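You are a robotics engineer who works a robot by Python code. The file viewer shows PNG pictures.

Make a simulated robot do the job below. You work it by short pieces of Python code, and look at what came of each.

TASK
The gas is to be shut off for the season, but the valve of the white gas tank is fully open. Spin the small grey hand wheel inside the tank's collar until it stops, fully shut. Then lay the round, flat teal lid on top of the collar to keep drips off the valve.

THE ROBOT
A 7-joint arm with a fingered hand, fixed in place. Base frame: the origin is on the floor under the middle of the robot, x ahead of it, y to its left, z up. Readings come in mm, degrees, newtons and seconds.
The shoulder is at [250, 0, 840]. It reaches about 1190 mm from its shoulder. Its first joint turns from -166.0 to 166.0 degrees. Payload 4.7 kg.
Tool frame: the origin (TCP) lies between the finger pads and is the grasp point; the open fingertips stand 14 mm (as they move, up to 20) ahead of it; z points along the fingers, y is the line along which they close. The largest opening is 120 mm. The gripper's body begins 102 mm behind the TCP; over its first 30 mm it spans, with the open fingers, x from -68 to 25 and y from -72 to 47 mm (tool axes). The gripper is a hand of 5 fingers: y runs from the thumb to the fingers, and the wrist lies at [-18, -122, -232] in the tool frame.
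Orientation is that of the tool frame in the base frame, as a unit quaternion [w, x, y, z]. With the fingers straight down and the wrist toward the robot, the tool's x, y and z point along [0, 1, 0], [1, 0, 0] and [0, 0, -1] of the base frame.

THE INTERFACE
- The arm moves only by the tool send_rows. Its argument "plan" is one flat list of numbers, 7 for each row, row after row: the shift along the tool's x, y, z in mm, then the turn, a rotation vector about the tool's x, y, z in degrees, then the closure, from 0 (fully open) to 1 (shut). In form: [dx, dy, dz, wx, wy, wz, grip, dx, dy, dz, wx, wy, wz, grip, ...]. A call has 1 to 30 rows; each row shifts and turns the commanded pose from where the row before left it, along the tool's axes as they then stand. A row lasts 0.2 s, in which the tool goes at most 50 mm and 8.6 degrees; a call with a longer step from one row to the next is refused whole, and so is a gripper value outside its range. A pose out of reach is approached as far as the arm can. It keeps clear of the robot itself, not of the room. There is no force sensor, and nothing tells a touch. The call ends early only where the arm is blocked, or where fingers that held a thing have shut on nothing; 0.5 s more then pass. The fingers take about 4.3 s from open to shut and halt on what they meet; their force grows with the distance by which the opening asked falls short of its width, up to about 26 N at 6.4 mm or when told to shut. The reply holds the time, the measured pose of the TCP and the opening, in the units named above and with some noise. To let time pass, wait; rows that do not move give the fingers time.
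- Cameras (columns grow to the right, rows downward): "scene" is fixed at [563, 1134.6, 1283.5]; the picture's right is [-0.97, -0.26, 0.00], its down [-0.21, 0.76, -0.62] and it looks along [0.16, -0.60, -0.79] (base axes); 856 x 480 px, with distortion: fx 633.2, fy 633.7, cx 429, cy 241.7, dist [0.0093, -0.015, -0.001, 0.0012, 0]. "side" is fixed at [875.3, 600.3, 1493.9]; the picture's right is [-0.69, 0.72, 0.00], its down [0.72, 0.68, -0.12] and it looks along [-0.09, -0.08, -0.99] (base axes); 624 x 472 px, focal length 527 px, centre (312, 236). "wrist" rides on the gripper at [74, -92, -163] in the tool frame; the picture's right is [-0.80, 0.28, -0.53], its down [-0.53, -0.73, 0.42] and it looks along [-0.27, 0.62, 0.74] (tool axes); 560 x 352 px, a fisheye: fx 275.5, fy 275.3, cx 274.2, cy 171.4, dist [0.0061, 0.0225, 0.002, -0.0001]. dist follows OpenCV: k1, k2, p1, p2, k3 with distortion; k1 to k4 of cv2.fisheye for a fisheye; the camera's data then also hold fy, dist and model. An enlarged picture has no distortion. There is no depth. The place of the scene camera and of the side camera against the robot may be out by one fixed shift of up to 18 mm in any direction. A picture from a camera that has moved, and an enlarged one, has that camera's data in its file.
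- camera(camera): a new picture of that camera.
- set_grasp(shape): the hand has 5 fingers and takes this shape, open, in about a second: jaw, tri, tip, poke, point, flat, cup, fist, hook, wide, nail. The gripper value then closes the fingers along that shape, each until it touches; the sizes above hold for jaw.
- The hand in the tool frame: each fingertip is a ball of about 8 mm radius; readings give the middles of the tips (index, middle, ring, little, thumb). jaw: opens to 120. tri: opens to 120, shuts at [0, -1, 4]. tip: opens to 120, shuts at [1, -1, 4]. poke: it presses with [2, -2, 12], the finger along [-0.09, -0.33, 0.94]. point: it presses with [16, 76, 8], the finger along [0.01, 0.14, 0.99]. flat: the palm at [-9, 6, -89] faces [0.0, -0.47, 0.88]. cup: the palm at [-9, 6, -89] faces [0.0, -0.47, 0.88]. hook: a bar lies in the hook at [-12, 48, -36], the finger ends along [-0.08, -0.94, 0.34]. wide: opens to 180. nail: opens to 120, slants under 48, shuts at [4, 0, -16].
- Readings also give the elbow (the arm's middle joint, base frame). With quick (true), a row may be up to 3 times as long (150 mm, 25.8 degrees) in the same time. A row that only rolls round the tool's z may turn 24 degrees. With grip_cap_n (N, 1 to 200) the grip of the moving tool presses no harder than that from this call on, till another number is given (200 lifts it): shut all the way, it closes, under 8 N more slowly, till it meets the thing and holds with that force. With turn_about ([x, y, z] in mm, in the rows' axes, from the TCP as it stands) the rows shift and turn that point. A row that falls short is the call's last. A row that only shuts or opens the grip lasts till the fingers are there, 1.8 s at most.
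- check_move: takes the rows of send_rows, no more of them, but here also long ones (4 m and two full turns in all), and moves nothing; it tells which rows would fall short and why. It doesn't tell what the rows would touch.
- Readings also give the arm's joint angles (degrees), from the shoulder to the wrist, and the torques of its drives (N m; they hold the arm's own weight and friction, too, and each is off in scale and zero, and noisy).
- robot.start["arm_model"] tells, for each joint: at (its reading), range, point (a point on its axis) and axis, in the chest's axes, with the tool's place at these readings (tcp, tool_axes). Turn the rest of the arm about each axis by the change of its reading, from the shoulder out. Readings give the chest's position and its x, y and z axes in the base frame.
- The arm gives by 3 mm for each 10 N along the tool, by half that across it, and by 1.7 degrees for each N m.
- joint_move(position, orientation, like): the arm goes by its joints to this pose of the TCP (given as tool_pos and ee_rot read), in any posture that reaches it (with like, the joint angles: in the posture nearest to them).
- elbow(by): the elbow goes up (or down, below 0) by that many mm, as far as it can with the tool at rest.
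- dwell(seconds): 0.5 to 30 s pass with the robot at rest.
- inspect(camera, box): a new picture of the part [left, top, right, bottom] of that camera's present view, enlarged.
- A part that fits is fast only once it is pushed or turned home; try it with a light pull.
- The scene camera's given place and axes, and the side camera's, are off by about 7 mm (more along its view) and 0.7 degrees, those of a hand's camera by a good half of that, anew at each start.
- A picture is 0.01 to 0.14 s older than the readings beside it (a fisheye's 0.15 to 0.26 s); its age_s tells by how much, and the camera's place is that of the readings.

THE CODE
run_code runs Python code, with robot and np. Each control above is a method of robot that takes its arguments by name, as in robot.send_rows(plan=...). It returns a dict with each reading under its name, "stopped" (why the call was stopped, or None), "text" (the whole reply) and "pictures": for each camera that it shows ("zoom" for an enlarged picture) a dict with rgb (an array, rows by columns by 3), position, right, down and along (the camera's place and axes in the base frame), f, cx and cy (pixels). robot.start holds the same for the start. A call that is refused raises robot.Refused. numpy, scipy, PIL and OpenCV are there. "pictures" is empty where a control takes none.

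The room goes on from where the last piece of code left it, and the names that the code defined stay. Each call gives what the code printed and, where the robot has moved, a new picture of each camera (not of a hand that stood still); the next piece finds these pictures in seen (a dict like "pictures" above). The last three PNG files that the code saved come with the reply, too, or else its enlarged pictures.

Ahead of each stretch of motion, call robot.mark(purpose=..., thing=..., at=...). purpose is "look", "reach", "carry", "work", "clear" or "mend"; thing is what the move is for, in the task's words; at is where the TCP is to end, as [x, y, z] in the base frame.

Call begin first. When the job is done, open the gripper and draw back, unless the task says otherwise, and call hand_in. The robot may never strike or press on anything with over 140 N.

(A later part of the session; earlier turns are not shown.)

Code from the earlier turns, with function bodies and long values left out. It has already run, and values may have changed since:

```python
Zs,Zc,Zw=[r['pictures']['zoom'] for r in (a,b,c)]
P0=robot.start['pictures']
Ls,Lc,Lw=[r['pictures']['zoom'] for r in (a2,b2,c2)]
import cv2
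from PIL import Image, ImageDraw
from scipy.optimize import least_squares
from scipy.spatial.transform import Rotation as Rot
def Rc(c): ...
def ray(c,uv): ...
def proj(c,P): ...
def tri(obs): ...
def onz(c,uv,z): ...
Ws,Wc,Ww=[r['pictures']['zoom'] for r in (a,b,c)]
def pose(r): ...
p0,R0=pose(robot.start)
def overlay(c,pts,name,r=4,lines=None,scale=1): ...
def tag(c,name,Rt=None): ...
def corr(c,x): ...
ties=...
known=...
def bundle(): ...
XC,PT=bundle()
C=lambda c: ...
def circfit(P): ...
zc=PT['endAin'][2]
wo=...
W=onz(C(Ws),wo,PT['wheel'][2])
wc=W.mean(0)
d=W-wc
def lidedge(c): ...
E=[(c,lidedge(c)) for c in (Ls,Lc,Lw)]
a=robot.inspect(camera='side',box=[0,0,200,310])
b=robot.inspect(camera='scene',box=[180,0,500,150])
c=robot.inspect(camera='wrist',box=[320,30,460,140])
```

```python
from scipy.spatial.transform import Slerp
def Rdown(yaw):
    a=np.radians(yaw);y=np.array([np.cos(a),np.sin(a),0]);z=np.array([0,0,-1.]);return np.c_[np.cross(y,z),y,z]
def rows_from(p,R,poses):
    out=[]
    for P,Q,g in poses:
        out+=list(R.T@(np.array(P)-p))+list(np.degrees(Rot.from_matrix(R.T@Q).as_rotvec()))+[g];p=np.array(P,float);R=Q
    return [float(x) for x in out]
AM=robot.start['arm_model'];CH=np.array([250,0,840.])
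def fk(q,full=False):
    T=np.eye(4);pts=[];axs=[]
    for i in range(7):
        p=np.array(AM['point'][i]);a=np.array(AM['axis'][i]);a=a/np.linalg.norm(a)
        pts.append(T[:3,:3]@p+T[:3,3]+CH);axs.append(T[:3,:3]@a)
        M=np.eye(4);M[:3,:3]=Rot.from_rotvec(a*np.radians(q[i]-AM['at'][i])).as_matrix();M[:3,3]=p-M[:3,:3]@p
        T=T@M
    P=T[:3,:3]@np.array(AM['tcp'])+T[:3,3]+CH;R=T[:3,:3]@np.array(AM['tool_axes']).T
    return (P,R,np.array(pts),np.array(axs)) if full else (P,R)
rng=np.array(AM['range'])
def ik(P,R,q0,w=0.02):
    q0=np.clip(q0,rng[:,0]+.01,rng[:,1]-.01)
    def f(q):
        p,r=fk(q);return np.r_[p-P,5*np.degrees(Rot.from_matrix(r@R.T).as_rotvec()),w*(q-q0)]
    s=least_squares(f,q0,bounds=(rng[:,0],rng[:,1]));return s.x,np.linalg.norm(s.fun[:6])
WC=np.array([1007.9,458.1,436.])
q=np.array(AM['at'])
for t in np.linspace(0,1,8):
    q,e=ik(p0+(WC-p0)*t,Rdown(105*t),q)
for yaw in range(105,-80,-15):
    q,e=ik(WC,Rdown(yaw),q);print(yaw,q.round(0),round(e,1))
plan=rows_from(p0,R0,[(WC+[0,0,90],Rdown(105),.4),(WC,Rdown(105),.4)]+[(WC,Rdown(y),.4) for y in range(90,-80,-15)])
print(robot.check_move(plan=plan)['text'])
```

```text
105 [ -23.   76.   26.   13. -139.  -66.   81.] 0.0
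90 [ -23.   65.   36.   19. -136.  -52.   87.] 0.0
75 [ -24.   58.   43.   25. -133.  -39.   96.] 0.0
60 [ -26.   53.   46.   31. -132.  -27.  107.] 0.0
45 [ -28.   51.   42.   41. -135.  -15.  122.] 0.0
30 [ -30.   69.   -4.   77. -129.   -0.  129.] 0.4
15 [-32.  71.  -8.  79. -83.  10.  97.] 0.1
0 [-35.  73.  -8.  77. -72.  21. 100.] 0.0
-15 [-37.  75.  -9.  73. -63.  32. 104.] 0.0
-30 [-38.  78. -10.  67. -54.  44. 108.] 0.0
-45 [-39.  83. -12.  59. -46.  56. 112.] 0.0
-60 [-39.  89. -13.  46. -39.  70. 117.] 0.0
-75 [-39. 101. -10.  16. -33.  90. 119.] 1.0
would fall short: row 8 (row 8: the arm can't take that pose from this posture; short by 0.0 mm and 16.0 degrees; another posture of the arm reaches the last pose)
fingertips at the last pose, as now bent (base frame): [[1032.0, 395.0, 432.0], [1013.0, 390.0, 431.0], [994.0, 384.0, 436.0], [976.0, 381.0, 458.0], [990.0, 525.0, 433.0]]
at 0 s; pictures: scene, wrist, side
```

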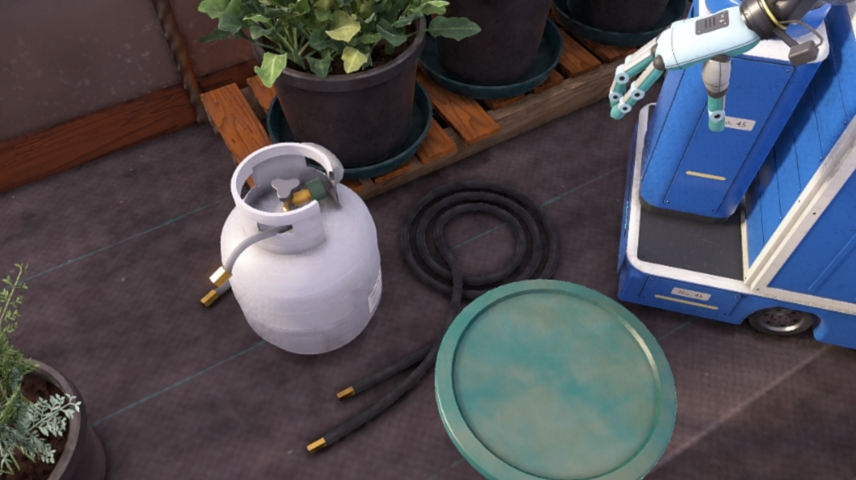

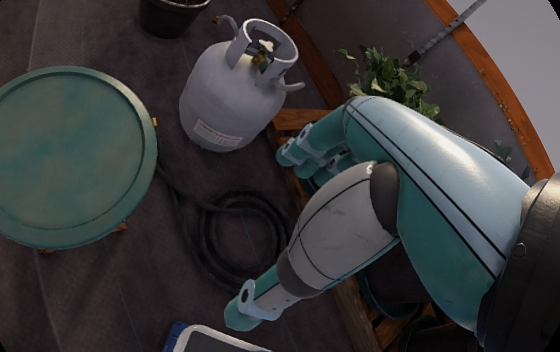

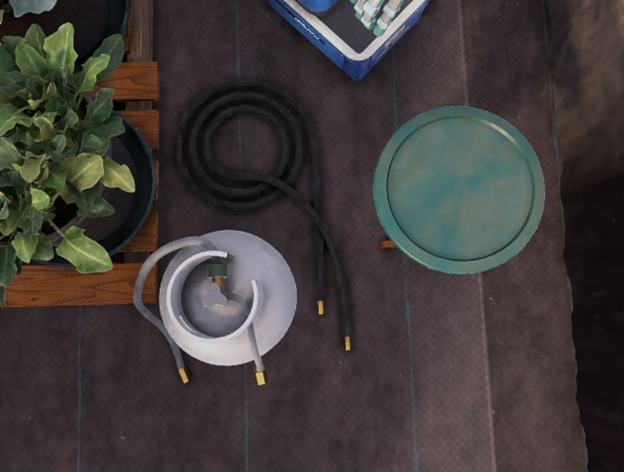

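```python
def chk(poses,p=None,R=None):
    r=robot.check_move(plan=rows_from(p0 if p is None else p,R0 if R is None else R,poses));return r['text'].split('\n')[0]
A=WC+[0,0,90]
for frac,y1 in [(1,0),(.8,20),(.6,20),(.7,40),(.5,30)]:
    poses=[(p0+(A-p0)*frac,Rdown(y1),.4),(A,Rdown(105),.4),(WC,Rdown(105),.4)]+[(WC,Rdown(y),.4) for y in list(range(90,-50,-15))+list(range(-30,106,15))]
    print(frac,y1,chk(poses))
    q=np.array(AM['at']);pp=p0;yy=0
    for (P,y) in [(p0+(A-p0)*frac,y1),(A,105),(WC,105),(WC,60),(WC,25),(WC,-15)]:
        for t in np.linspace(0,1,8)[1:]: q,e=ik(pp+(P-pp)*t,Rdown(yy+(y-yy)*t),q)
        pp=P;yy=y;print('   ',y,q.round(0),round(e,1))
```

```text
1 0 every row is in reach
    0 [-35.  49.  25.  60. -55.  25.  82.] 0.0
    105 [-23.  65.  27.  21.  40.  67. -98.] 0.0
    105 [ -23.   76.   23.   17.   41.   65. -100.] 0.0
    60 [-26.  54.  42.  34.  50.  26. -75.] 0.0
    25 [-31.  72.  -9.  80.  90.  -4. -85.] 0.2
    -15 [-37.  76. -11.  74. 117. -32. -76.] 0.0
0.8 20 every row is in reach
    20 [-36.  30.  37.  77. -87.   9. 100.] 0.0
    105 [ -23.   71.    6.   41. -138.  -63.   78.] 0.0
    105 [ -23.   80.    6.   36. -137.  -61.   75.] 0.0
    60 [ -26.   62.   18.   57. -119.  -23.   92.] 0.0
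    25 [-31.  72.  -9.  80. -90.   4.  94.] 0.1
    -15 [-37.  75. -10.  74. -63.  32. 104.] 0.0
0.6 20 every row is in reach
    20 [-42.   8.  56.  82. -95.  13. 113.] 0.0
    105 [ -23.   66.   22.   28. -139.  -65.   80.] 0.0
    105 [ -23.   76.   19.   23. -138.  -63.   78.] 0.0
    60 [ -26.   56.   36.   41. -126.  -25.  101.] 0.0
    25 [-31.  72.  -9.  80. -90.   4.  95.] 0.2
    -15 [-37.  76. -11.  74. -63.  32. 104.] 0.0
0.7 40 every row is in reach
    40 [ -34.   13.   59.   70. -112.   -4.  108.] 0.0
    105 [ -23.   66.   24.   25. -139.  -66.   81.] 0.0
    105 [ -23.   76.   21.   20. -138.  -64.   79.] 0.0
    60 [ -26.   55.   38.   39. -128.  -25.  102.] 0.0
    25 [-31.  72.  -9.  80. -90.   4.  95.] 0.2
    -15 [-37.  76. -11.  74. -63.  32. 104.] 0.0
0.5 30 would fall short: row 9 (row 9: the arm can't take that pose from this posture; short by 0.0 mm and 16.0 degrees; another posture of the arm reaches the last pose)
    30 [ -43.   -4.   66.   84. -105.    8.  115.] 0.0
    105 [ -23.   65.   27.   21. -140.  -67.   81.] 0.0
    105 [ -23.   76.   23.   17. -139.  -65.   80.] 0.0
    60 [ -26.   54.   42.   35. -130.  -26.  104.] 0.0
    25 [-31.  72.  -9.  80. -91.   4.  95.] 0.2
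    -15 [-37.  76. -11.  74. -63.  32. 104.] 0.0
at 0 s; pictures: scene, wrist, side
```

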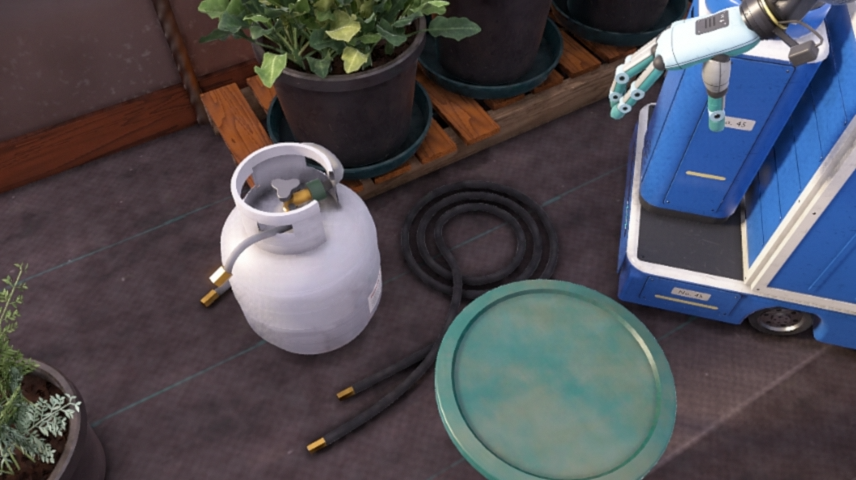

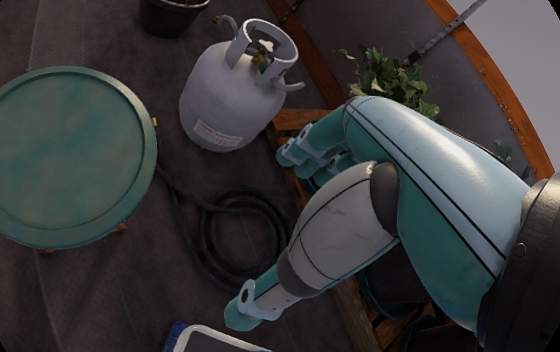

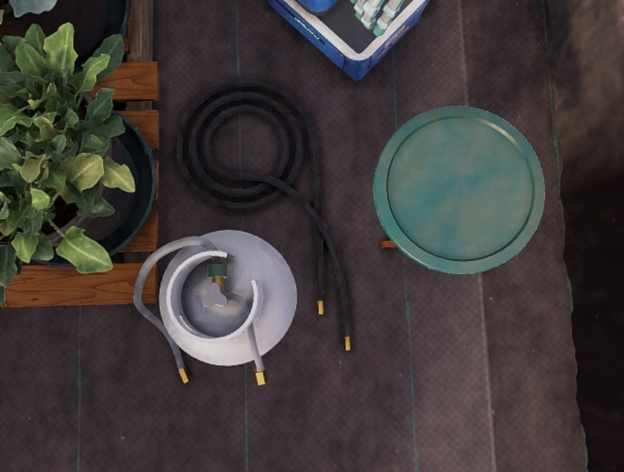

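```python
from scipy.interpolate import PchipInterpolator
def wheel_pose(yaw,dz=0,off=(1.5,5)):
    R=Rdown(yaw);return WC+[0,0,dz]+R@np.array([off[0],off[1],0]),R
A,RA=wheel_pose(105,65)
N=26
tt=np.arange(1,N+1)
s=PchipInterpolator([0,1,3,12,16,21,26],[0,.02,.13,.77,.93,.99,1])(tt)
yw=PchipInterpolator([0,4,11,14,24,26],[0,2,12,22,99,105])(tt)
zz=PchipInterpolator([0,4,14,24,26],[p0[2],658,630,512,A[2]])(tt)
poses=[(np.r_[(p0+(A-p0)*a)[:2],z],Rdown(y),float(min(1,i/20)*0.45)) for i,a,y,z in zip(tt,s,yw,zz)]
pl=np.array(rows_from(p0,R0,poses)).reshape(-1,7)
print(np.linalg.norm(pl[:,:3],axis=1),np.linalg.norm(pl[:,3:6],axis=1))
t=chk(poses+[wheel_pose(105)+(.45,),wheel_pose(45)+(.45,),wheel_pose(10)+(.45,),wheel_pose(-40)+(.45,)]);print(t)
LOG=[]
def show(r):
    LOG.append(r);p,R=pose(r)
    print('t',r['t'],'stopped',r['stopped'],'pos',p,'yaw',round(np.degrees(np.arctan2(R[1,1],R[0,1])),1),'z',R[:,2].round(3),'w',r['gripper_width'])
    print(' tips',r['fingertips']);print(' q',r['joint angles'],'tau',r['joint torques'])
if t.startswith('every') and np.linalg.norm(pl[:,:3],axis=1).max()<=50 and np.linalg.norm(pl[:,3:6],axis=1).max()<=8.6:
    robot.mark(purpose='reach',thing='small grey hand wheel',at=[float(v) for v in wheel_pose(105)[0]])
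    r=robot.set_grasp(shape='tri');show(r)
    r=robot.send_rows(plan=pl.ravel().tolist());show(r);print(r['text'])
    CP,CR=A,RA
```

```text
[12.01 28.15 37.91 38.91 43.22 46.1  47.55 47.55 46.12 43.26 38.96 33.25 29.86 27.98 23.9  18.44 15.99 16.43 16.39 15.81 14.71 13.27 11.31  8.62
  6.18  4.89] [0.27 0.46 0.59 0.68 0.82 1.03 1.23 1.44 1.64 1.83 2.02 2.57 3.38 4.05 5.32 6.99 8.23 9.04 9.43 9.39 8.92 8.02 6.7  4.95 3.43 2.57]
every row is in reach
at 0 s; pictures: scene, wrist, side
```

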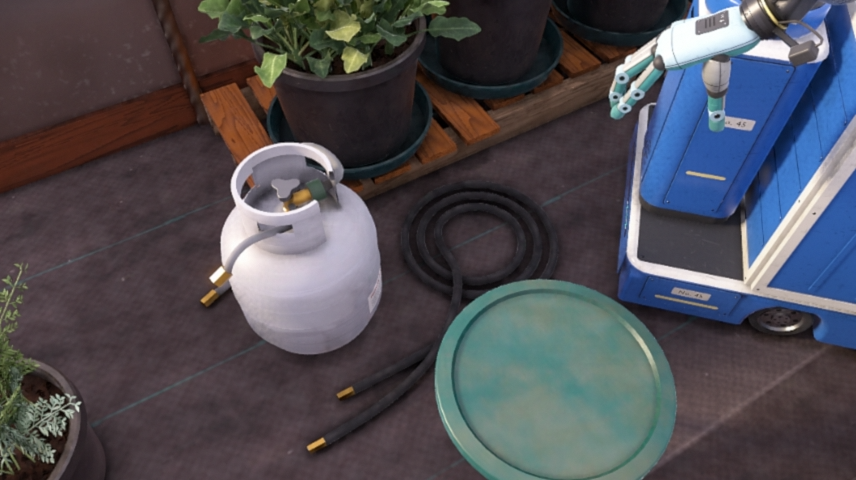

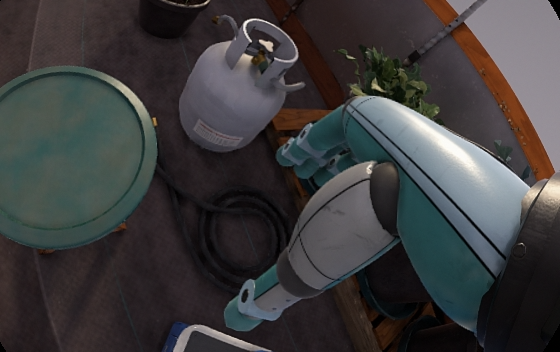

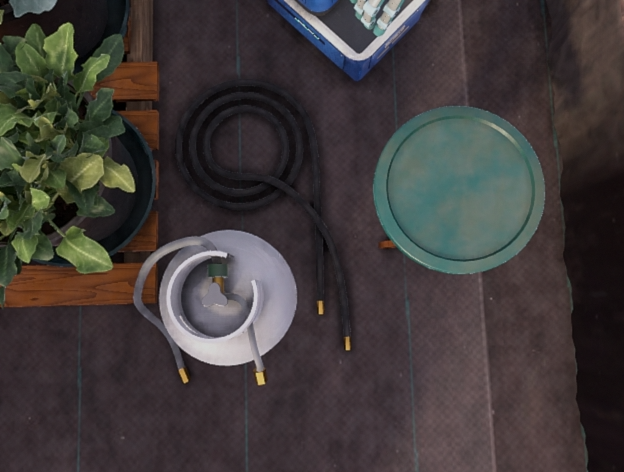

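```python
dy=np.array([.3,.5,.6,.7,.8,1,1.2,1.4,1.6,1.8,2.1,2.6,3.4,4.4,5.8,7.2,8.2,8.4,8.4,8.4,8.4,8.2,7.4,6,4.2,2]);yw=np.cumsum(dy)*105/dy.sum()
poses=[(np.r_[(p0+(A-p0)*a)[:2],z],Rdown(y),float(min(1,i/20)*0.45)) for i,a,y,z in zip(tt,s,yw,zz)]
pl=np.array(rows_from(p0,R0,poses)).reshape(-1,7)
t=chk(poses+[wheel_pose(105)+(.45,),wheel_pose(45)+(.45,),wheel_pose(10)+(.45,),wheel_pose(-40)+(.45,)]);print(t)
assert t.startswith('every') and np.linalg.norm(pl[:,:3],axis=1).max()<=50 and np.linalg.norm(pl[:,3:6],axis=1).max()<=8.6
robot.mark(purpose='reach',thing='small grey hand wheel',at=[float(v) for v in wheel_pose(105)[0]])
r=robot.set_grasp(shape='tri');show(r)
r=robot.send_rows(plan=pl.ravel().tolist());show(r);print(r['text'])
CP,CR=A,RA;print(A)
```

```text
every row is in reach
t 0.9 stopped None pos [411.5 372.2 660.6] yaw 0.0 z [ 0.  0. -1.] w 118.7
 tips [[9.7, 67.8, 3.6], [-11.0, 67.7, 4.9], [-29.9, -8.1, -63.1], [-44.5, -10.6, -67.4], [0.4, -69.4, 2.2]]
 q [-83.7, -18.0, 53.8, 113.8, -59.8, 43.8, 133.4] tau [0.6, -13.96, -23.28, -10.7, -0.78, 0.86, 0.1]
t 7.1 stopped None pos [1005.7  462.2  501.4] yaw 105.2 z [-0. -0. -1.] w 65.6
 tips [[9.4, 41.9, 5.7], [-10.6, 40.8, 5.6], [-30.1, -8.7, -64.8], [-43.3, -10.0, -72.9], [-0.1, -41.6, 2.6]]
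 q [-23.5, 76.1, -0.2, 44.6, 42.6, 61.4, -103.3] tau [0.02, -49.11, -32.38, -15.08, 1.0, 0.35, 0.07]
t: 7.1
tool_pos: [1005.7, 462.2, 501.4]
ee_rot: [-0.002, -0.132, 0.991, -0.001]
gripper_width: 65.6
shape: tri
fingertips: [[9.4, 41.9, 5.7], [-10.6, 40.8, 5.6], [-30.1, -8.7, -64.8], [-43.3, -10.0, -72.9], [-0.1, -41.6, 2.6]]
joint angles: [-23.5, 76.1, -0.2, 44.6, 42.6, 61.4, -103.3]
joint torques: [0.02, -49.11, -32.38, -15.08, 1.0, 0.35, 0.07]
elbow: [690.7, 193.9, 917.9]
joints allow a turn about the tool's z of: [60.0, -20.0]
chest position: [250.2, 0.9, 840.7]
chest axes: [[1.0, 0.0, -0.0001], [0.0, 1.0, -0.0001], [0.0001, 0.0001, 1.0]]
[1005.16  462.54  501.  ]
at 7 s; pictures: scene, wrist, side
```

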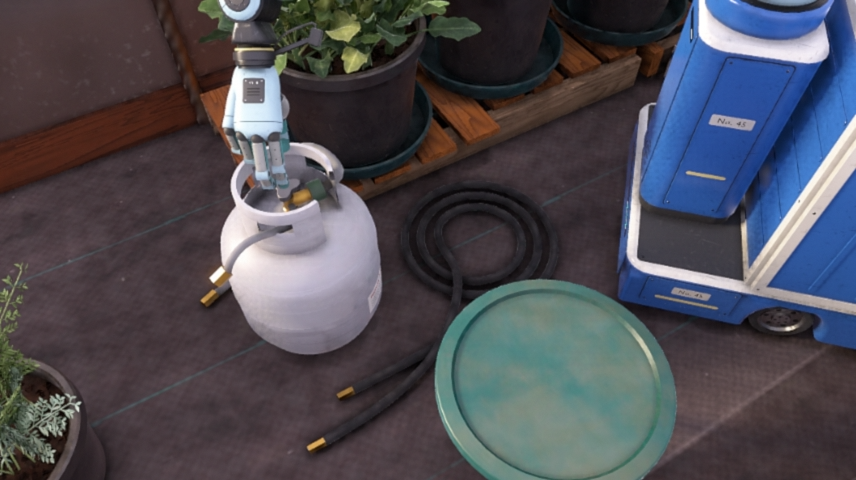

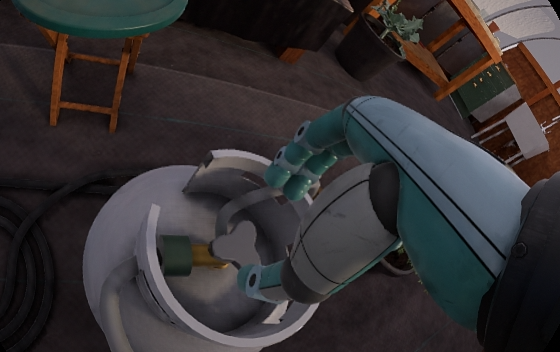

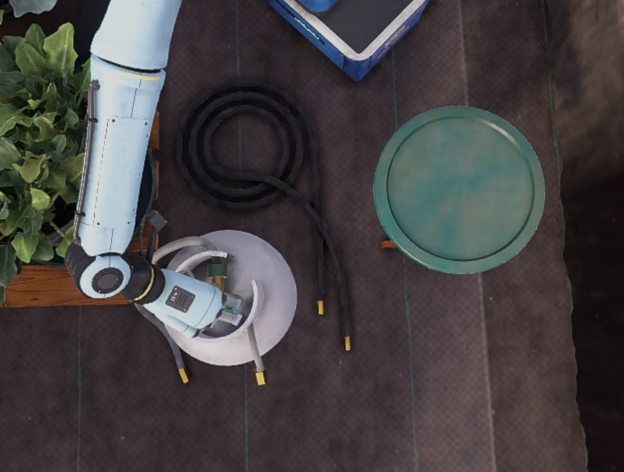

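```python
r1=r;p1,R1=pose(r1);tips1=p1+np.array(r1['fingertips'])@R1.T
def insp(cam,box):
    return tag(robot.inspect(camera=cam,box=box)['pictures']['zoom'],cam)
W1=insp('wrist',[140,130,330,320]);S1=insp('scene',[215,110,335,230]);L1=insp('wrist',[0,0,200,140])
print(proj(C(W1),[PT[k] for k in ('wheel','notch1','notch2','notch3','endAin','endAout','endBin','endBout')]))
print(proj(C(W1),tips1),proj(C(S1),tips1))
```

```text
[[303.97 316.93]
 [291.67 353.29]
 [283.48 280.87]
 [341.91 315.08]
 [240.16  86.16]
 [233.2   68.66]
 [ 85.23 216.57]
 [ 61.15 206.38]]
[[407.46 136.13]
 [454.6  170.04]
 [655.92 277.32]
 [728.37 302.31]
 [351.5  400.89]] [[452.24 291.98]
 [404.75 290.38]
 [338.88  83.88]
 [302.34  67.13]
 [454.79 146.49]]
at 7 s; pictures: 037_zoom.png, 038_zoom.png, 039_zoom.png
```

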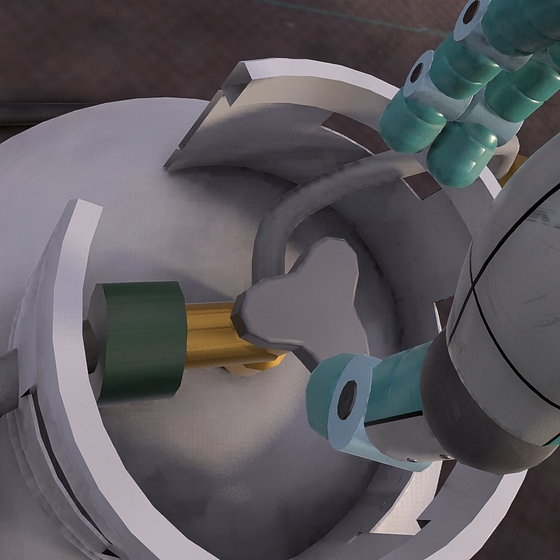

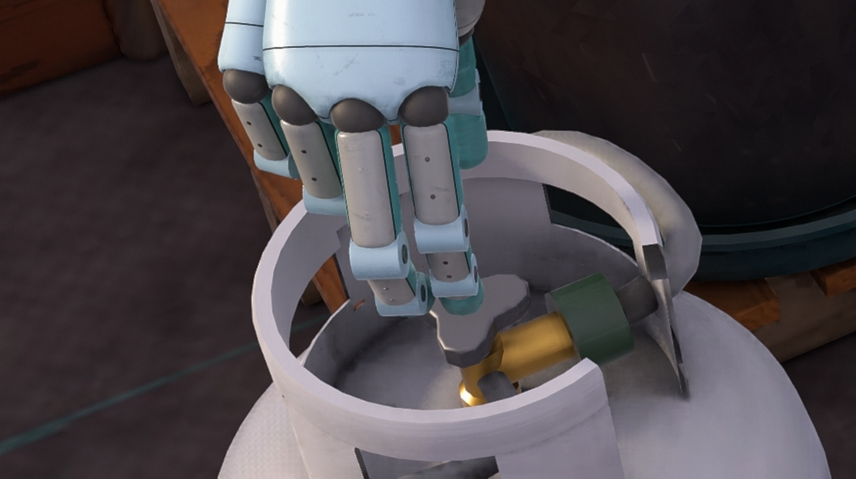

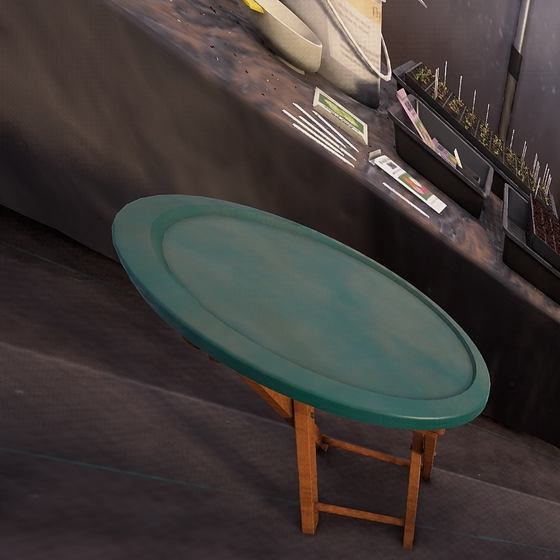

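```python
ties['notch1'].append((W1,(304,345),2));ties['notch2'].append((W1,(295,274),2));ties['notch3'].append((W1,(354,306),2))
ties['endAin'].append((W1,(251,77),1.5));ties['endAout'].append((W1,(243,60),1.5));ties['endBin'].append((W1,(102,207),1.5));ties['endBout'].append((W1,(78,198),1.5))
known+=[(tips1[0],W1,(407,127),5),(tips1[1],W1,(454,161),5),(tips1[0],S1,(461,295),4),(tips1[4],S1,(463,148),5)]
XC,PT=bundle()
W1b=insp('wrist',[200,205,275,280]);L1b=insp('wrist',[50,0,150,60])
wc=np.mean([PT[k] for k in ('notch1','notch2','notch3')],0);print(wc)
W=onz(C(Ws),wo,wc[2]);print(W.mean(0))
overlay(C(W1b),[W.mean(0)],'o1.png',lines=[np.r_[W,W[:1]]]);Image.fromarray(L1b['rgb']).save('o2.png')
```

```text
cost 18.41105876916464 79
[[ 1.83  0.29  2.81]
 [ 0.77  0.09 -0.45]
 [ 0.38  1.54 -2.1 ]
 [ 0.47  0.26 -0.08]
 [ 0.61  2.89 -2.31]
 [-0.23  0.03  0.24]
 [-3.89  3.02 -2.04]]
wheel [1009.01  460.71  438.26] [1.04 1.11 1.8 ] [array([ 0.4, -0.6]), array([-0.8,  2. ]), array([ 5.4, -0.7])]
notch1 [1012.88  447.2   440.32] [0.87 0.94 1.49] [array([-0.9,  2.4]), array([ 1.9, -0.3]), array([-0.2, -0.2])]
notch2 [995.17 464.65 438.66] [0.84 0.92 1.41] [array([0.6, 0.2]), array([-1.4, -2. ]), array([-2.8,  4. ]), array([-0.1, -0.5])]
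notch3 [1019.51  470.95  439.67] [0.87 0.96 1.45] [array([ 0.8, -1.1]), array([-1.6, -0.1]), array([-0.3,  0.1])]
endAin [934.96 494.93 462.77] [0.74 0.82 1.19] [array([0.9, 0.2]), array([ 2.1, -0.3]), array([ 0.8, -0.8]), array([0.5, 0.8])]
endAout [928.67 497.9  462.78] [0.74 0.81 1.19] [array([ 0. , -0.9]), array([2.7, 1.4]), array([ 0.8, -1.8]), array([1. , 0.7])]
endBin [935.65 426.2  462.38] [0.76 0.81 1.25] [array([-0.6, -0.1]), array([-0.6,  0.7]), array([-1.1, -1.7]), array([-0.6, -0.1])]
endBout [929.36 423.43 462.54] [0.77 0.8  1.24] [array([-0.8,  1. ]), array([ 0.3, -0.5]), array([-1.4, -0.2]), array([-0.5, -0.3])]
h1 [882.7  638.37  10.67] [1.8  2.25 2.58] [array([-0.1,  0. ]), array([-0.6,  0. ]), array([-0.5,  1.8])]
h2 [901.99 759.11   9.6 ] [1.85 2.35 2.59] [array([-0.2, -0.5]), array([-0.3,  0.4])]
h3 [1274.29  492.68   10.  ] [2.56 2.59 2.72] [array([-0.4, -0.2]), array([0. , 0.7])]
h4 [1067.85  636.17  380.24] [2.08 1.82 3.61] [array([-0.5, -1. ]), array([-0.3,  1.1]), array([ 0.6, -1.6])]
spot [952.57 781.46  -0.31] [2.09 2.55 1.91] [array([0.6, 0.1]), array([-0.2, -0.6])]
screw [327.19 247.49 180.23] [1.67 2.64 4.57] [array([-0.1,  1. ]), array([ 1.2, -0.4]), array([0.6, 0.3])]
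screw2 [297.59 275.29 139.94] [2.46 3.19 5.68] [array([ 0.7, -2.1]), array([-3.1,  1. ])]
yl [275.6  279.29  92.96] [2.52 3.33 6.04] [array([-0.5,  1.2]), array([ 1.7, -0.6])]
yr [144.46 278.5   93.63] [3.02 3.61 6.51] [array([ 0.2, -0.4]), array([-0.5,  0.2])]
[array([1.4, 1.2]), array([-6.4, -0.5]), array([-0.4, -0.1]), array([ 3. , -4.3]), array([ 1.4, -0.8]), array([0.7, 0.3]), array([-1.2, -1.6]), array([ 0.9, -1.9]), array([  1.1, -10.7]), array([1.1, 5.6]), array([0.8, 5.4]), array([-2.4, -2.6]), array([-1.8, -0.7])]
[1009.19  460.93  439.55]
[1009.26  461.03  439.55]
at 7 s; pictures: o1.png, o2.png
```

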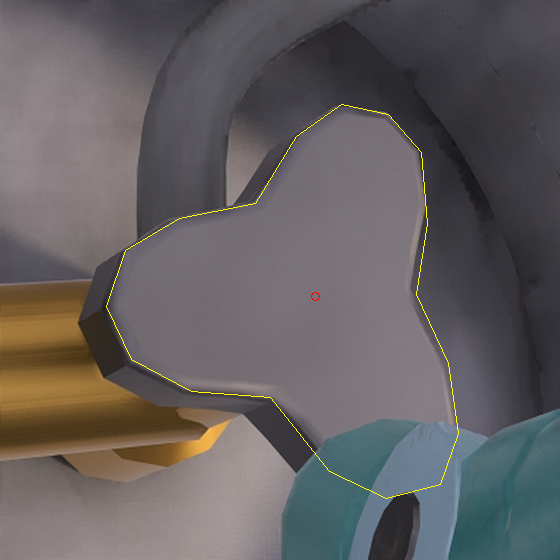

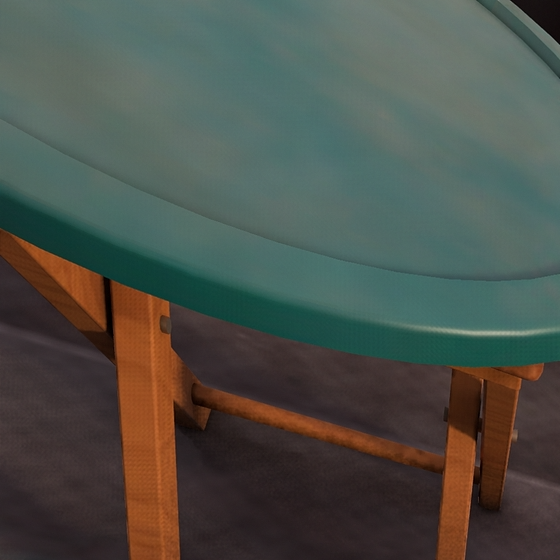

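```python
WC=np.array([1009.25,461.0,437.5]);WOUT=W-W.mean(0)
d=WOUT;print(np.degrees(np.arctan2(d[:,1],d[:,0]))[[0,6,12]])
def wheel_pose(yaw,dz=0,off=(0.3,4.0)):
    R=Rdown(yaw);return WC+[0,0,dz]+R@np.array([off[0],off[1],0]),R
for step in (6,8):
    poses=[wheel_pose(105)+(.45,)]+[wheel_pose(y)+(.45,) for y in np.arange(105-step,-50,-step)]
    print(step,chk(poses,CP,CR))
poses=[wheel_pose(105)+(.45,)]+[wheel_pose(y)+(.45,) for y in np.linspace(105,-35,10)[1:]]+[wheel_pose(y,22)+(.45,) for y in np.linspace(-35,85,16)]
print(chk(poses,CP,CR))
q=np.array(r1['joint angles'])
for y in range(105,-45,-8):
    q,e=ik(*wheel_pose(y),q);print(y,q.round(0),round(q[1:4].sum()-90),round(e,1))
```

```text
[-135.43  -13.68  105.22]
6 every row is in reach
8 every row is in reach
would fall short: row 6 (row 6: the arm can't take that pose from this posture; short by 0.0 mm and 3.0 degrees; another posture of the arm reaches the last pose)
105 [ -24.   83.   -1.   39.   43.   60. -104.] 32 0.0
97 [ -24.   79.    2.   45.   46.   53. -102.] 35 0.0
89 [-24.  75.   4.  50.  50.  46. -99.] 39 0.0
81 [-24.  72.   6.  54.  53.  39. -96.] 42 0.0
73 [-25.  70.   7.  57.  56.  33. -94.] 44 0.0
65 [-26.  68.   8.  60.  60.  26. -90.] 46 0.0
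57 [-26.  66.   9.  62.  63.  20. -87.] 48 0.0
49 [-27.  65.  10.  65.  65.  14. -82.] 49 0.0
41 [-29.  65.   8.  67.  66.   8. -76.] 50 0.0
33 [-30.  70.  -4.  75.  56.   2. -59.] 52 0.1
25 [ -31.   72.   -9.   79.  105.   -4. -101.] 52 0.2
17 [-32.  72.  -8.  78. 102.  -9. -90.] 52 0.0
9 [-33.  73.  -9.  78. 105. -15. -86.] 52 0.0
1 [-35.  73.  -9.  76. 109. -21. -83.] 51 0.0
-7 [-36.  74.  -9.  74. 114. -27. -80.] 49 0.0
-15 [-37.  76. -10.  72. 119. -33. -78.] 48 0.0
-23 [-37.  77. -10.  69. 123. -39. -75.] 46 0.0
-31 [-38.  79. -11.  66. 127. -45. -73.] 44 0.0
-39 [-39.  81. -12.  61. 131. -52. -70.] 41 0.0
at 7 s; pictures: scene, wrist, side
```

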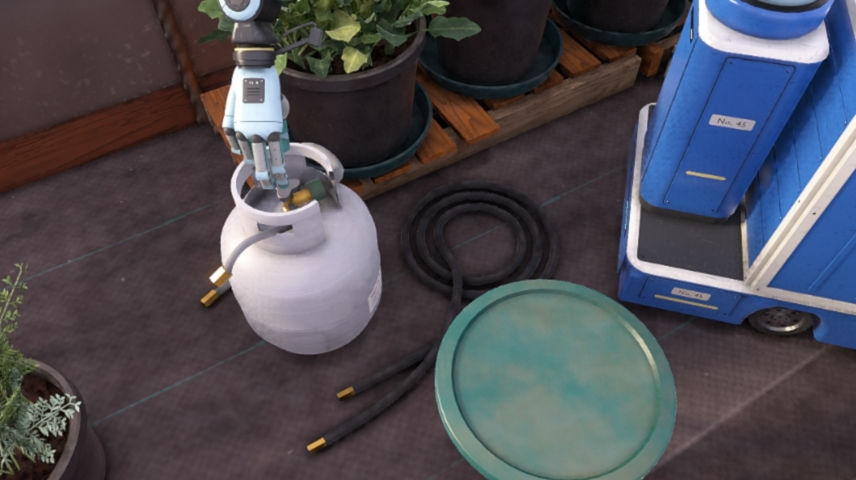

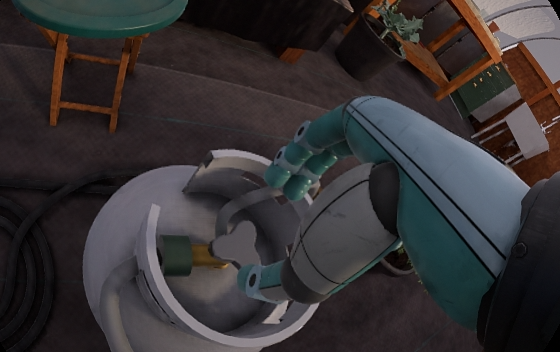

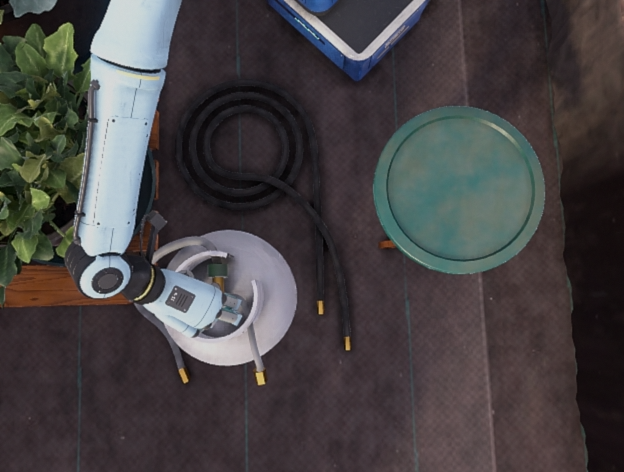

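```python
def go(poses,check=True,**kw):
    global CP,CR
    pl=rows_from(CP,CR,poses)
    if check:
        t=robot.check_move(plan=pl)['text'].split('\n')[0]
        assert t.startswith('every'),t
    r=robot.send_rows(plan=pl,**kw);show(r)
    if r['stopped']: print(r['text']);CP,CR=pose(r)
    else: CP,CR=np.array(poses[-1][0],float),poses[-1][1]
    p,R=pose(r);print(' err',p-CP,np.degrees(Rot.from_matrix(R@CR.T).as_rotvec()))
    return r
r=go([wheel_pose(105,dz)+(g,) for dz,g in [(55,.46),(38,.48),(21,.5),(9,.5),(2,.5),(0,.5)]]+[wheel_pose(105)+(1.,)])
G1=insp('wrist',[190,130,340,280]);G2=insp('scene',[225,130,345,240])
```

```text
t 10.5 stopped None pos [1007.7  466.3  437.3] yaw 105.3 z [-0.01 -0.01 -1.  ] w 35.0
 tips [[11.5, 22.9, 4.4], [-11.5, 25.4, 4.4], [-30.3, -8.3, -72.7], [-42.2, -7.8, -80.2], [0.0, -30.5, 2.7]]
 q [-23.6, 83.3, -0.5, 38.3, 42.8, 61.0, -103.7] tau [-0.48, -50.39, -33.07, -16.31, 1.36, -0.13, 0.09]
 err [-0.22  1.51 -0.2 ] [-0.27  0.31  0.29]
at 11 s; pictures: scene, wrist, side, 048_zoom.png, 049_zoom.png
```

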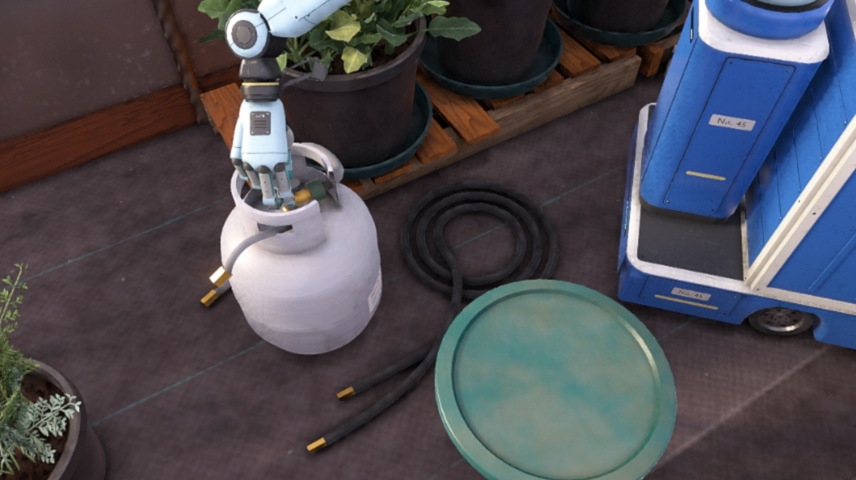

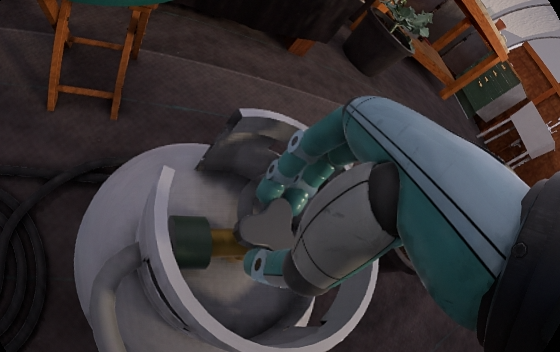

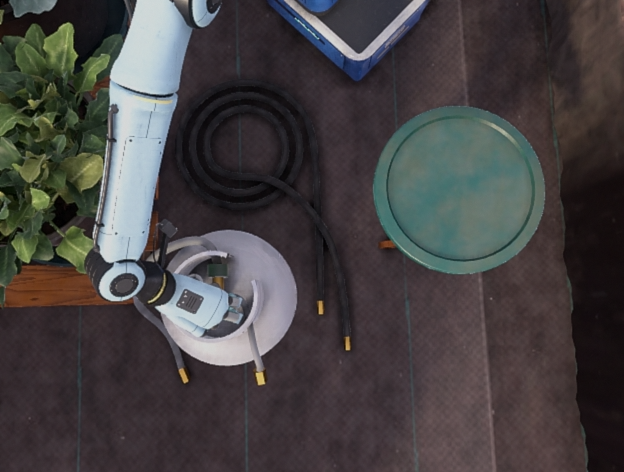

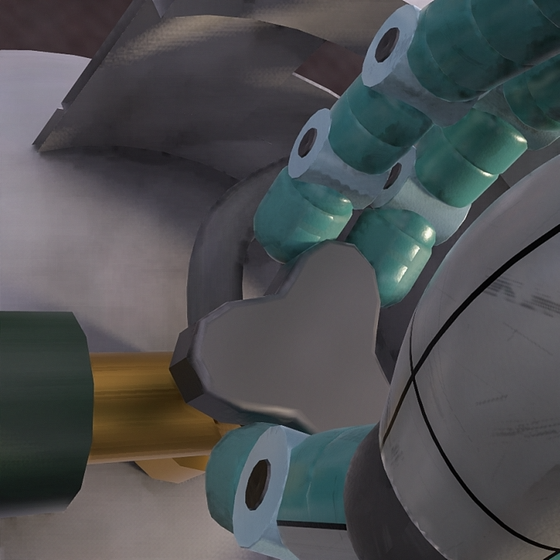

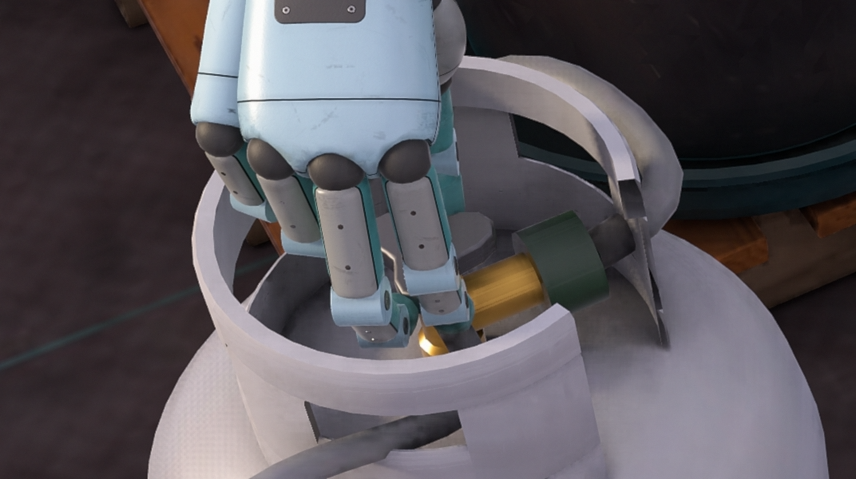

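```python
def wheel_outline(lobe,z=439.3,c=None):
    Q=WOUT@Rot.from_euler('z',lobe-105.2,degrees=True).as_matrix().T+np.r_[(WC[:2] if c is None else c),z];return np.r_[Q,Q[:1]]
def collar(z=462.6):
    a=np.radians(np.linspace(-155,155,60));return [np.c_[WC[0]+r*np.cos(a),WC[1]+r*np.sin(a),0*a+z] for r in (81,88)]
def look_wheel(lobe):
    G=insp('wrist',[190,130,340,280]);overlay(C(G),None,'wheel.png',lines=[wheel_outline(lobe)]);return G
OFF=(0.3,5.0)
robot.mark(purpose='work',thing='small grey hand wheel',at=[float(v) for v in wheel_pose(-35,0,OFF)[0]])
r=go([wheel_pose(y,0,OFF)+(1.,) for y in (102,97,90,83,76,70,65)])
G=look_wheel(65)
```

```text
t 12.6 stopped None pos [1010.2  465.8  437.8] yaw 65.2 z [ 0.  0. -1.] w 33.8
 tips [[11.5, 22.9, 4.4], [-12.1, 26.6, 3.9], [-30.1, -5.8, -77.9], [-43.8, -7.1, -84.1], [-0.6, -30.1, 2.2]]
 q [-25.6, 66.9, 10.0, 58.7, 59.4, 26.5, -90.1] tau [0.56, -48.5, -31.86, -15.29, 0.78, -0.21, 0.23]
 err [-0.89  0.14  0.3 ] [0.   0.   0.18]
at 13 s; pictures: scene, wrist, side, wheel.png
```

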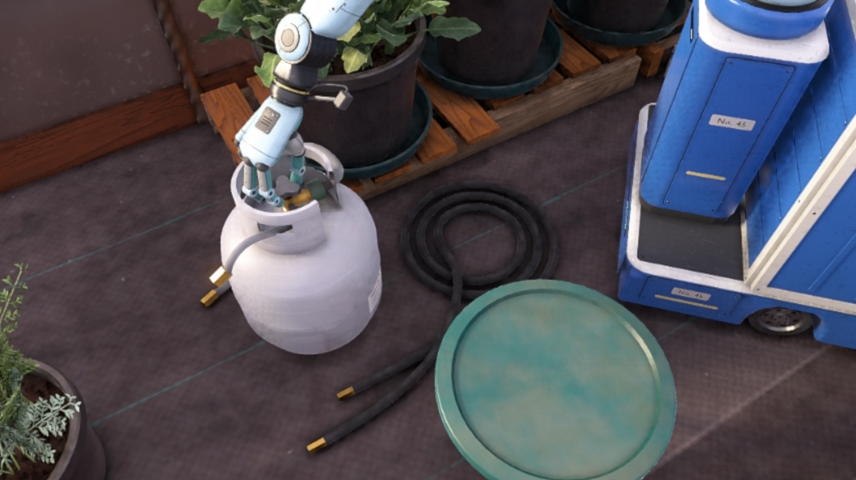

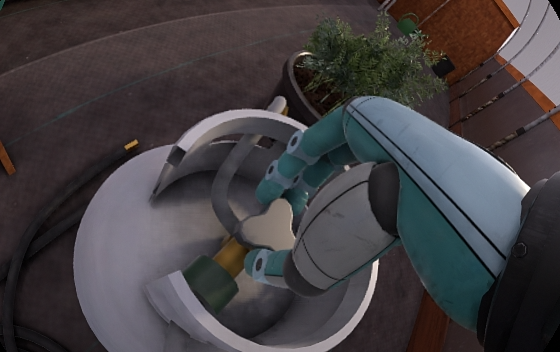

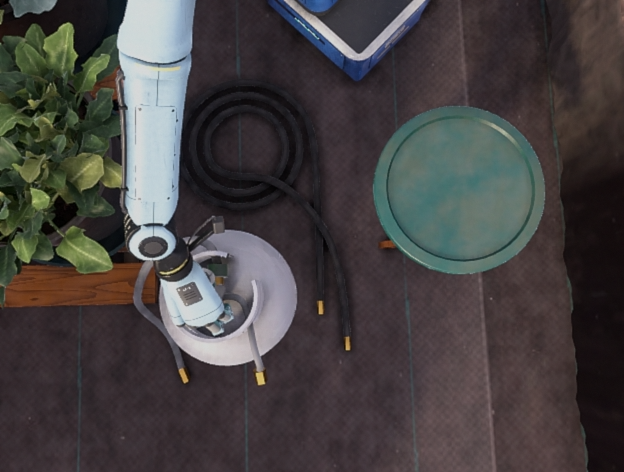

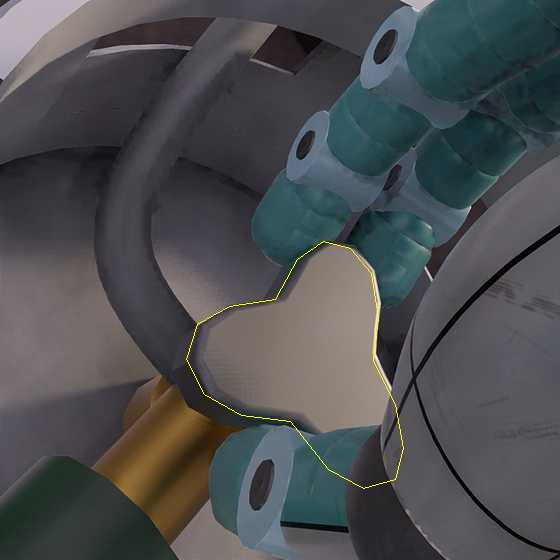

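```python
r=go([wheel_pose(y,0,OFF)+(1.,) for y in (60,53,46,40,34,28,22,16,10)])
G=look_wheel(10)
```

```text
t 16.7 stopped None pos [1014.3  464.   437.4] yaw 10.2 z [ 0.01  0.   -1.  ] w 33.8
 tips [[11.5, 22.9, 4.4], [-12.2, 26.3, 4.9], [-30.1, -5.8, -77.9], [-43.8, -7.1, -84.1], [0.4, -30.0, 3.0]]
 q [-33.2, 47.3, 59.3, 20.4, -38.1, 22.5, 54.5] tau [0.15, -44.57, -32.02, -16.3, -0.54, -0.78, 0.28]
 err [ 0.18  1.84 -0.1 ] [ 0.03 -0.32  0.23]
at 17 s; pictures: scene, wrist, side, wheel.png
```

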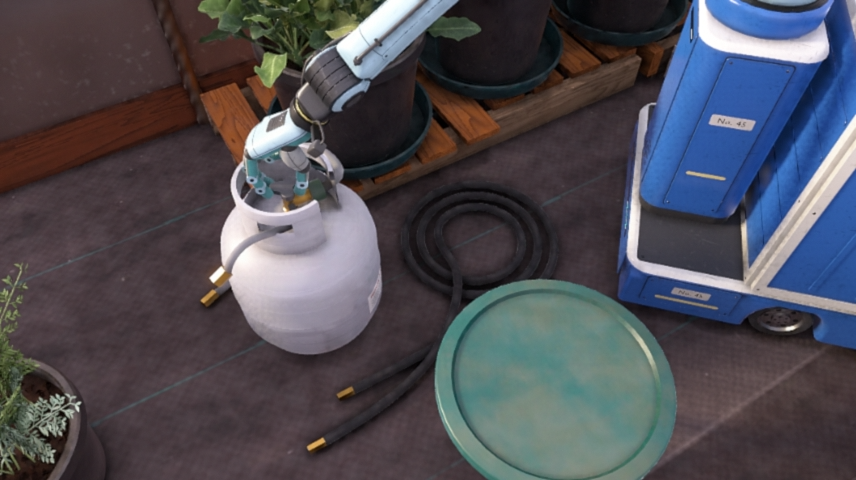

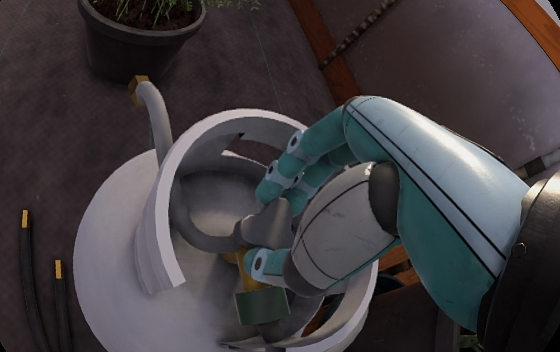

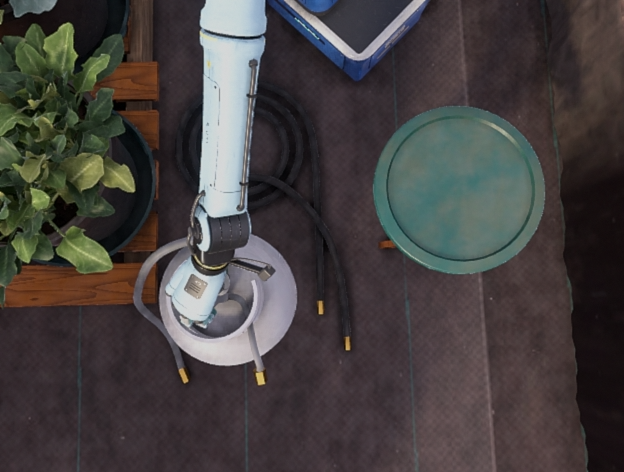

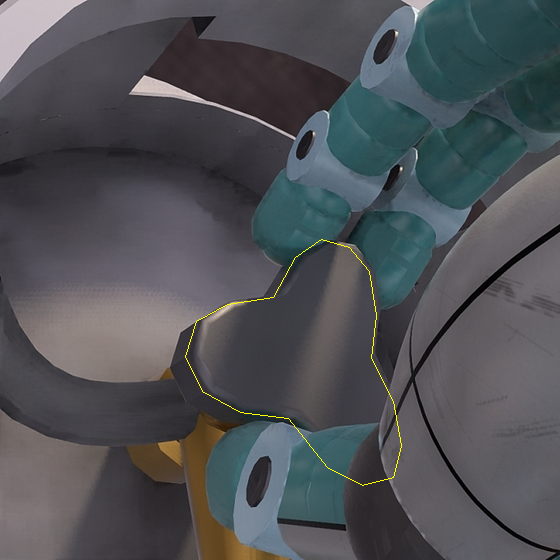

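```python
r=go([wheel_pose(y,0,OFF)+(1.,) for y in (5,-2,-10,-18,-26,-33,-38,-40)])
G=look_wheel(-40)
```

```text
t 18.8 stopped None pos [1014.3  458.3  437.6] yaw -39.8 z [ 0.  0. -1.] w 34.1
 tips [[11.5, 22.9, 4.4], [-11.5, 26.6, 4.1], [-30.1, -5.8, -77.9], [-43.8, -7.1, -84.1], [1.0, -29.9, 2.8]]
 q [-38.5, 63.6, 39.3, 17.7, -43.3, 59.3, 101.2] tau [-1.31, -45.9, -29.43, -14.01, -0.47, 0.95, 0.03]
 err [1.03 0.28 0.1 ] [0.   0.   0.16]
at 19 s; pictures: scene, wrist, side, wheel.png
```

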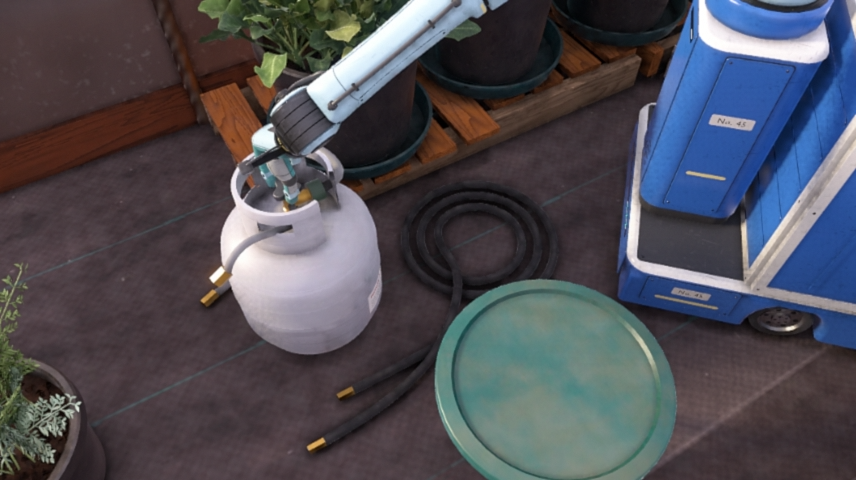

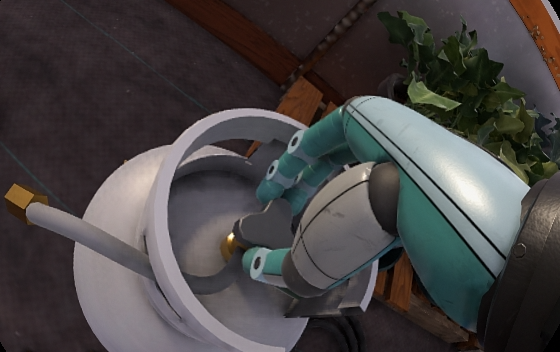

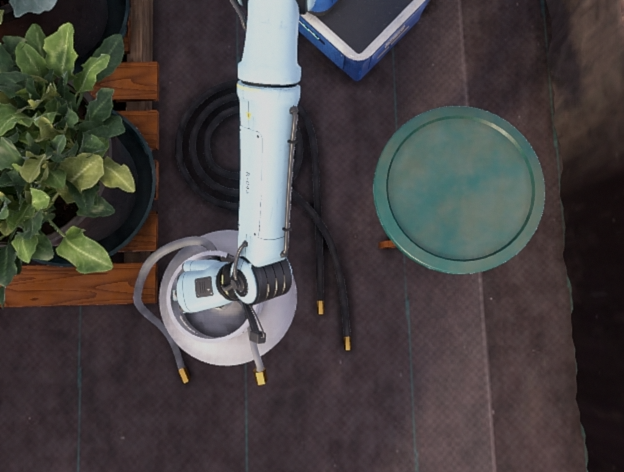

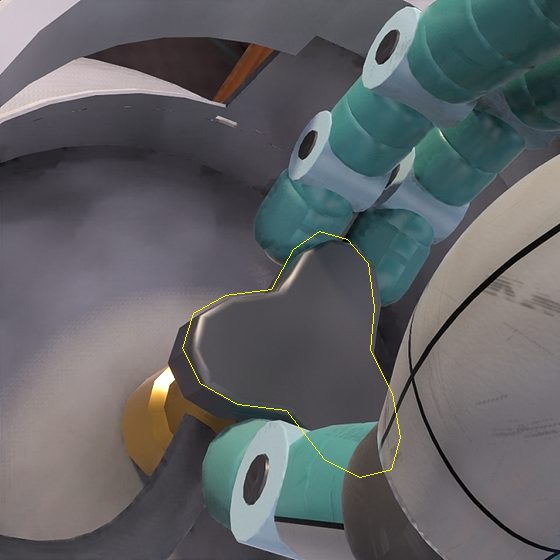

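```python
OFF=(1.0,5.0)
def regrip(y0,y1,g=.52):
    fr=[0,.02,.07,.135,.2,.27,.34,.405,.47,.53,.595,.66,.73,.8,.865,.93,.98,1,1]
    dz=[9,18,22]+[22]*12+[21,16,7,0]
    return [wheel_pose(y0,0,OFF)+(g,)]+[wheel_pose(y0+(y1-y0)*f,z,OFF)+(g,) for f,z in zip(fr,dz)]+[wheel_pose(y1,0,OFF)+(1.,)]
robot.mark(purpose='reach',thing='small grey hand wheel',at=[float(v) for v in wheel_pose(80,0,OFF)[0]])
ps=regrip(-40,80);ps[0]=(CP,CR,.52)
r=go(ps)
G=look_wheel(80)
```

```text
t 26.8 stopped None pos [1007.4  464.8  436.3] yaw 80.0 z [ 0.  0. -1.] w 35.9
 tips [[10.5, 20.7, 4.5], [-10.7, 28.3, 4.6], [-28.9, -8.6, -74.1], [-43.6, -9.1, -81.8], [0.4, -28.8, 3.2]]
 q [-24.4, 61.0, 37.7, 25.8, 46.8, 42.9, -87.4] tau [-0.66, -48.9, -33.1, -16.35, 1.19, -0.54, 0.14]
 err [-1.73 -1.3  -1.2 ] [0.   0.   0.02]
at 27 s; pictures: scene, wrist, side, wheel.png
```

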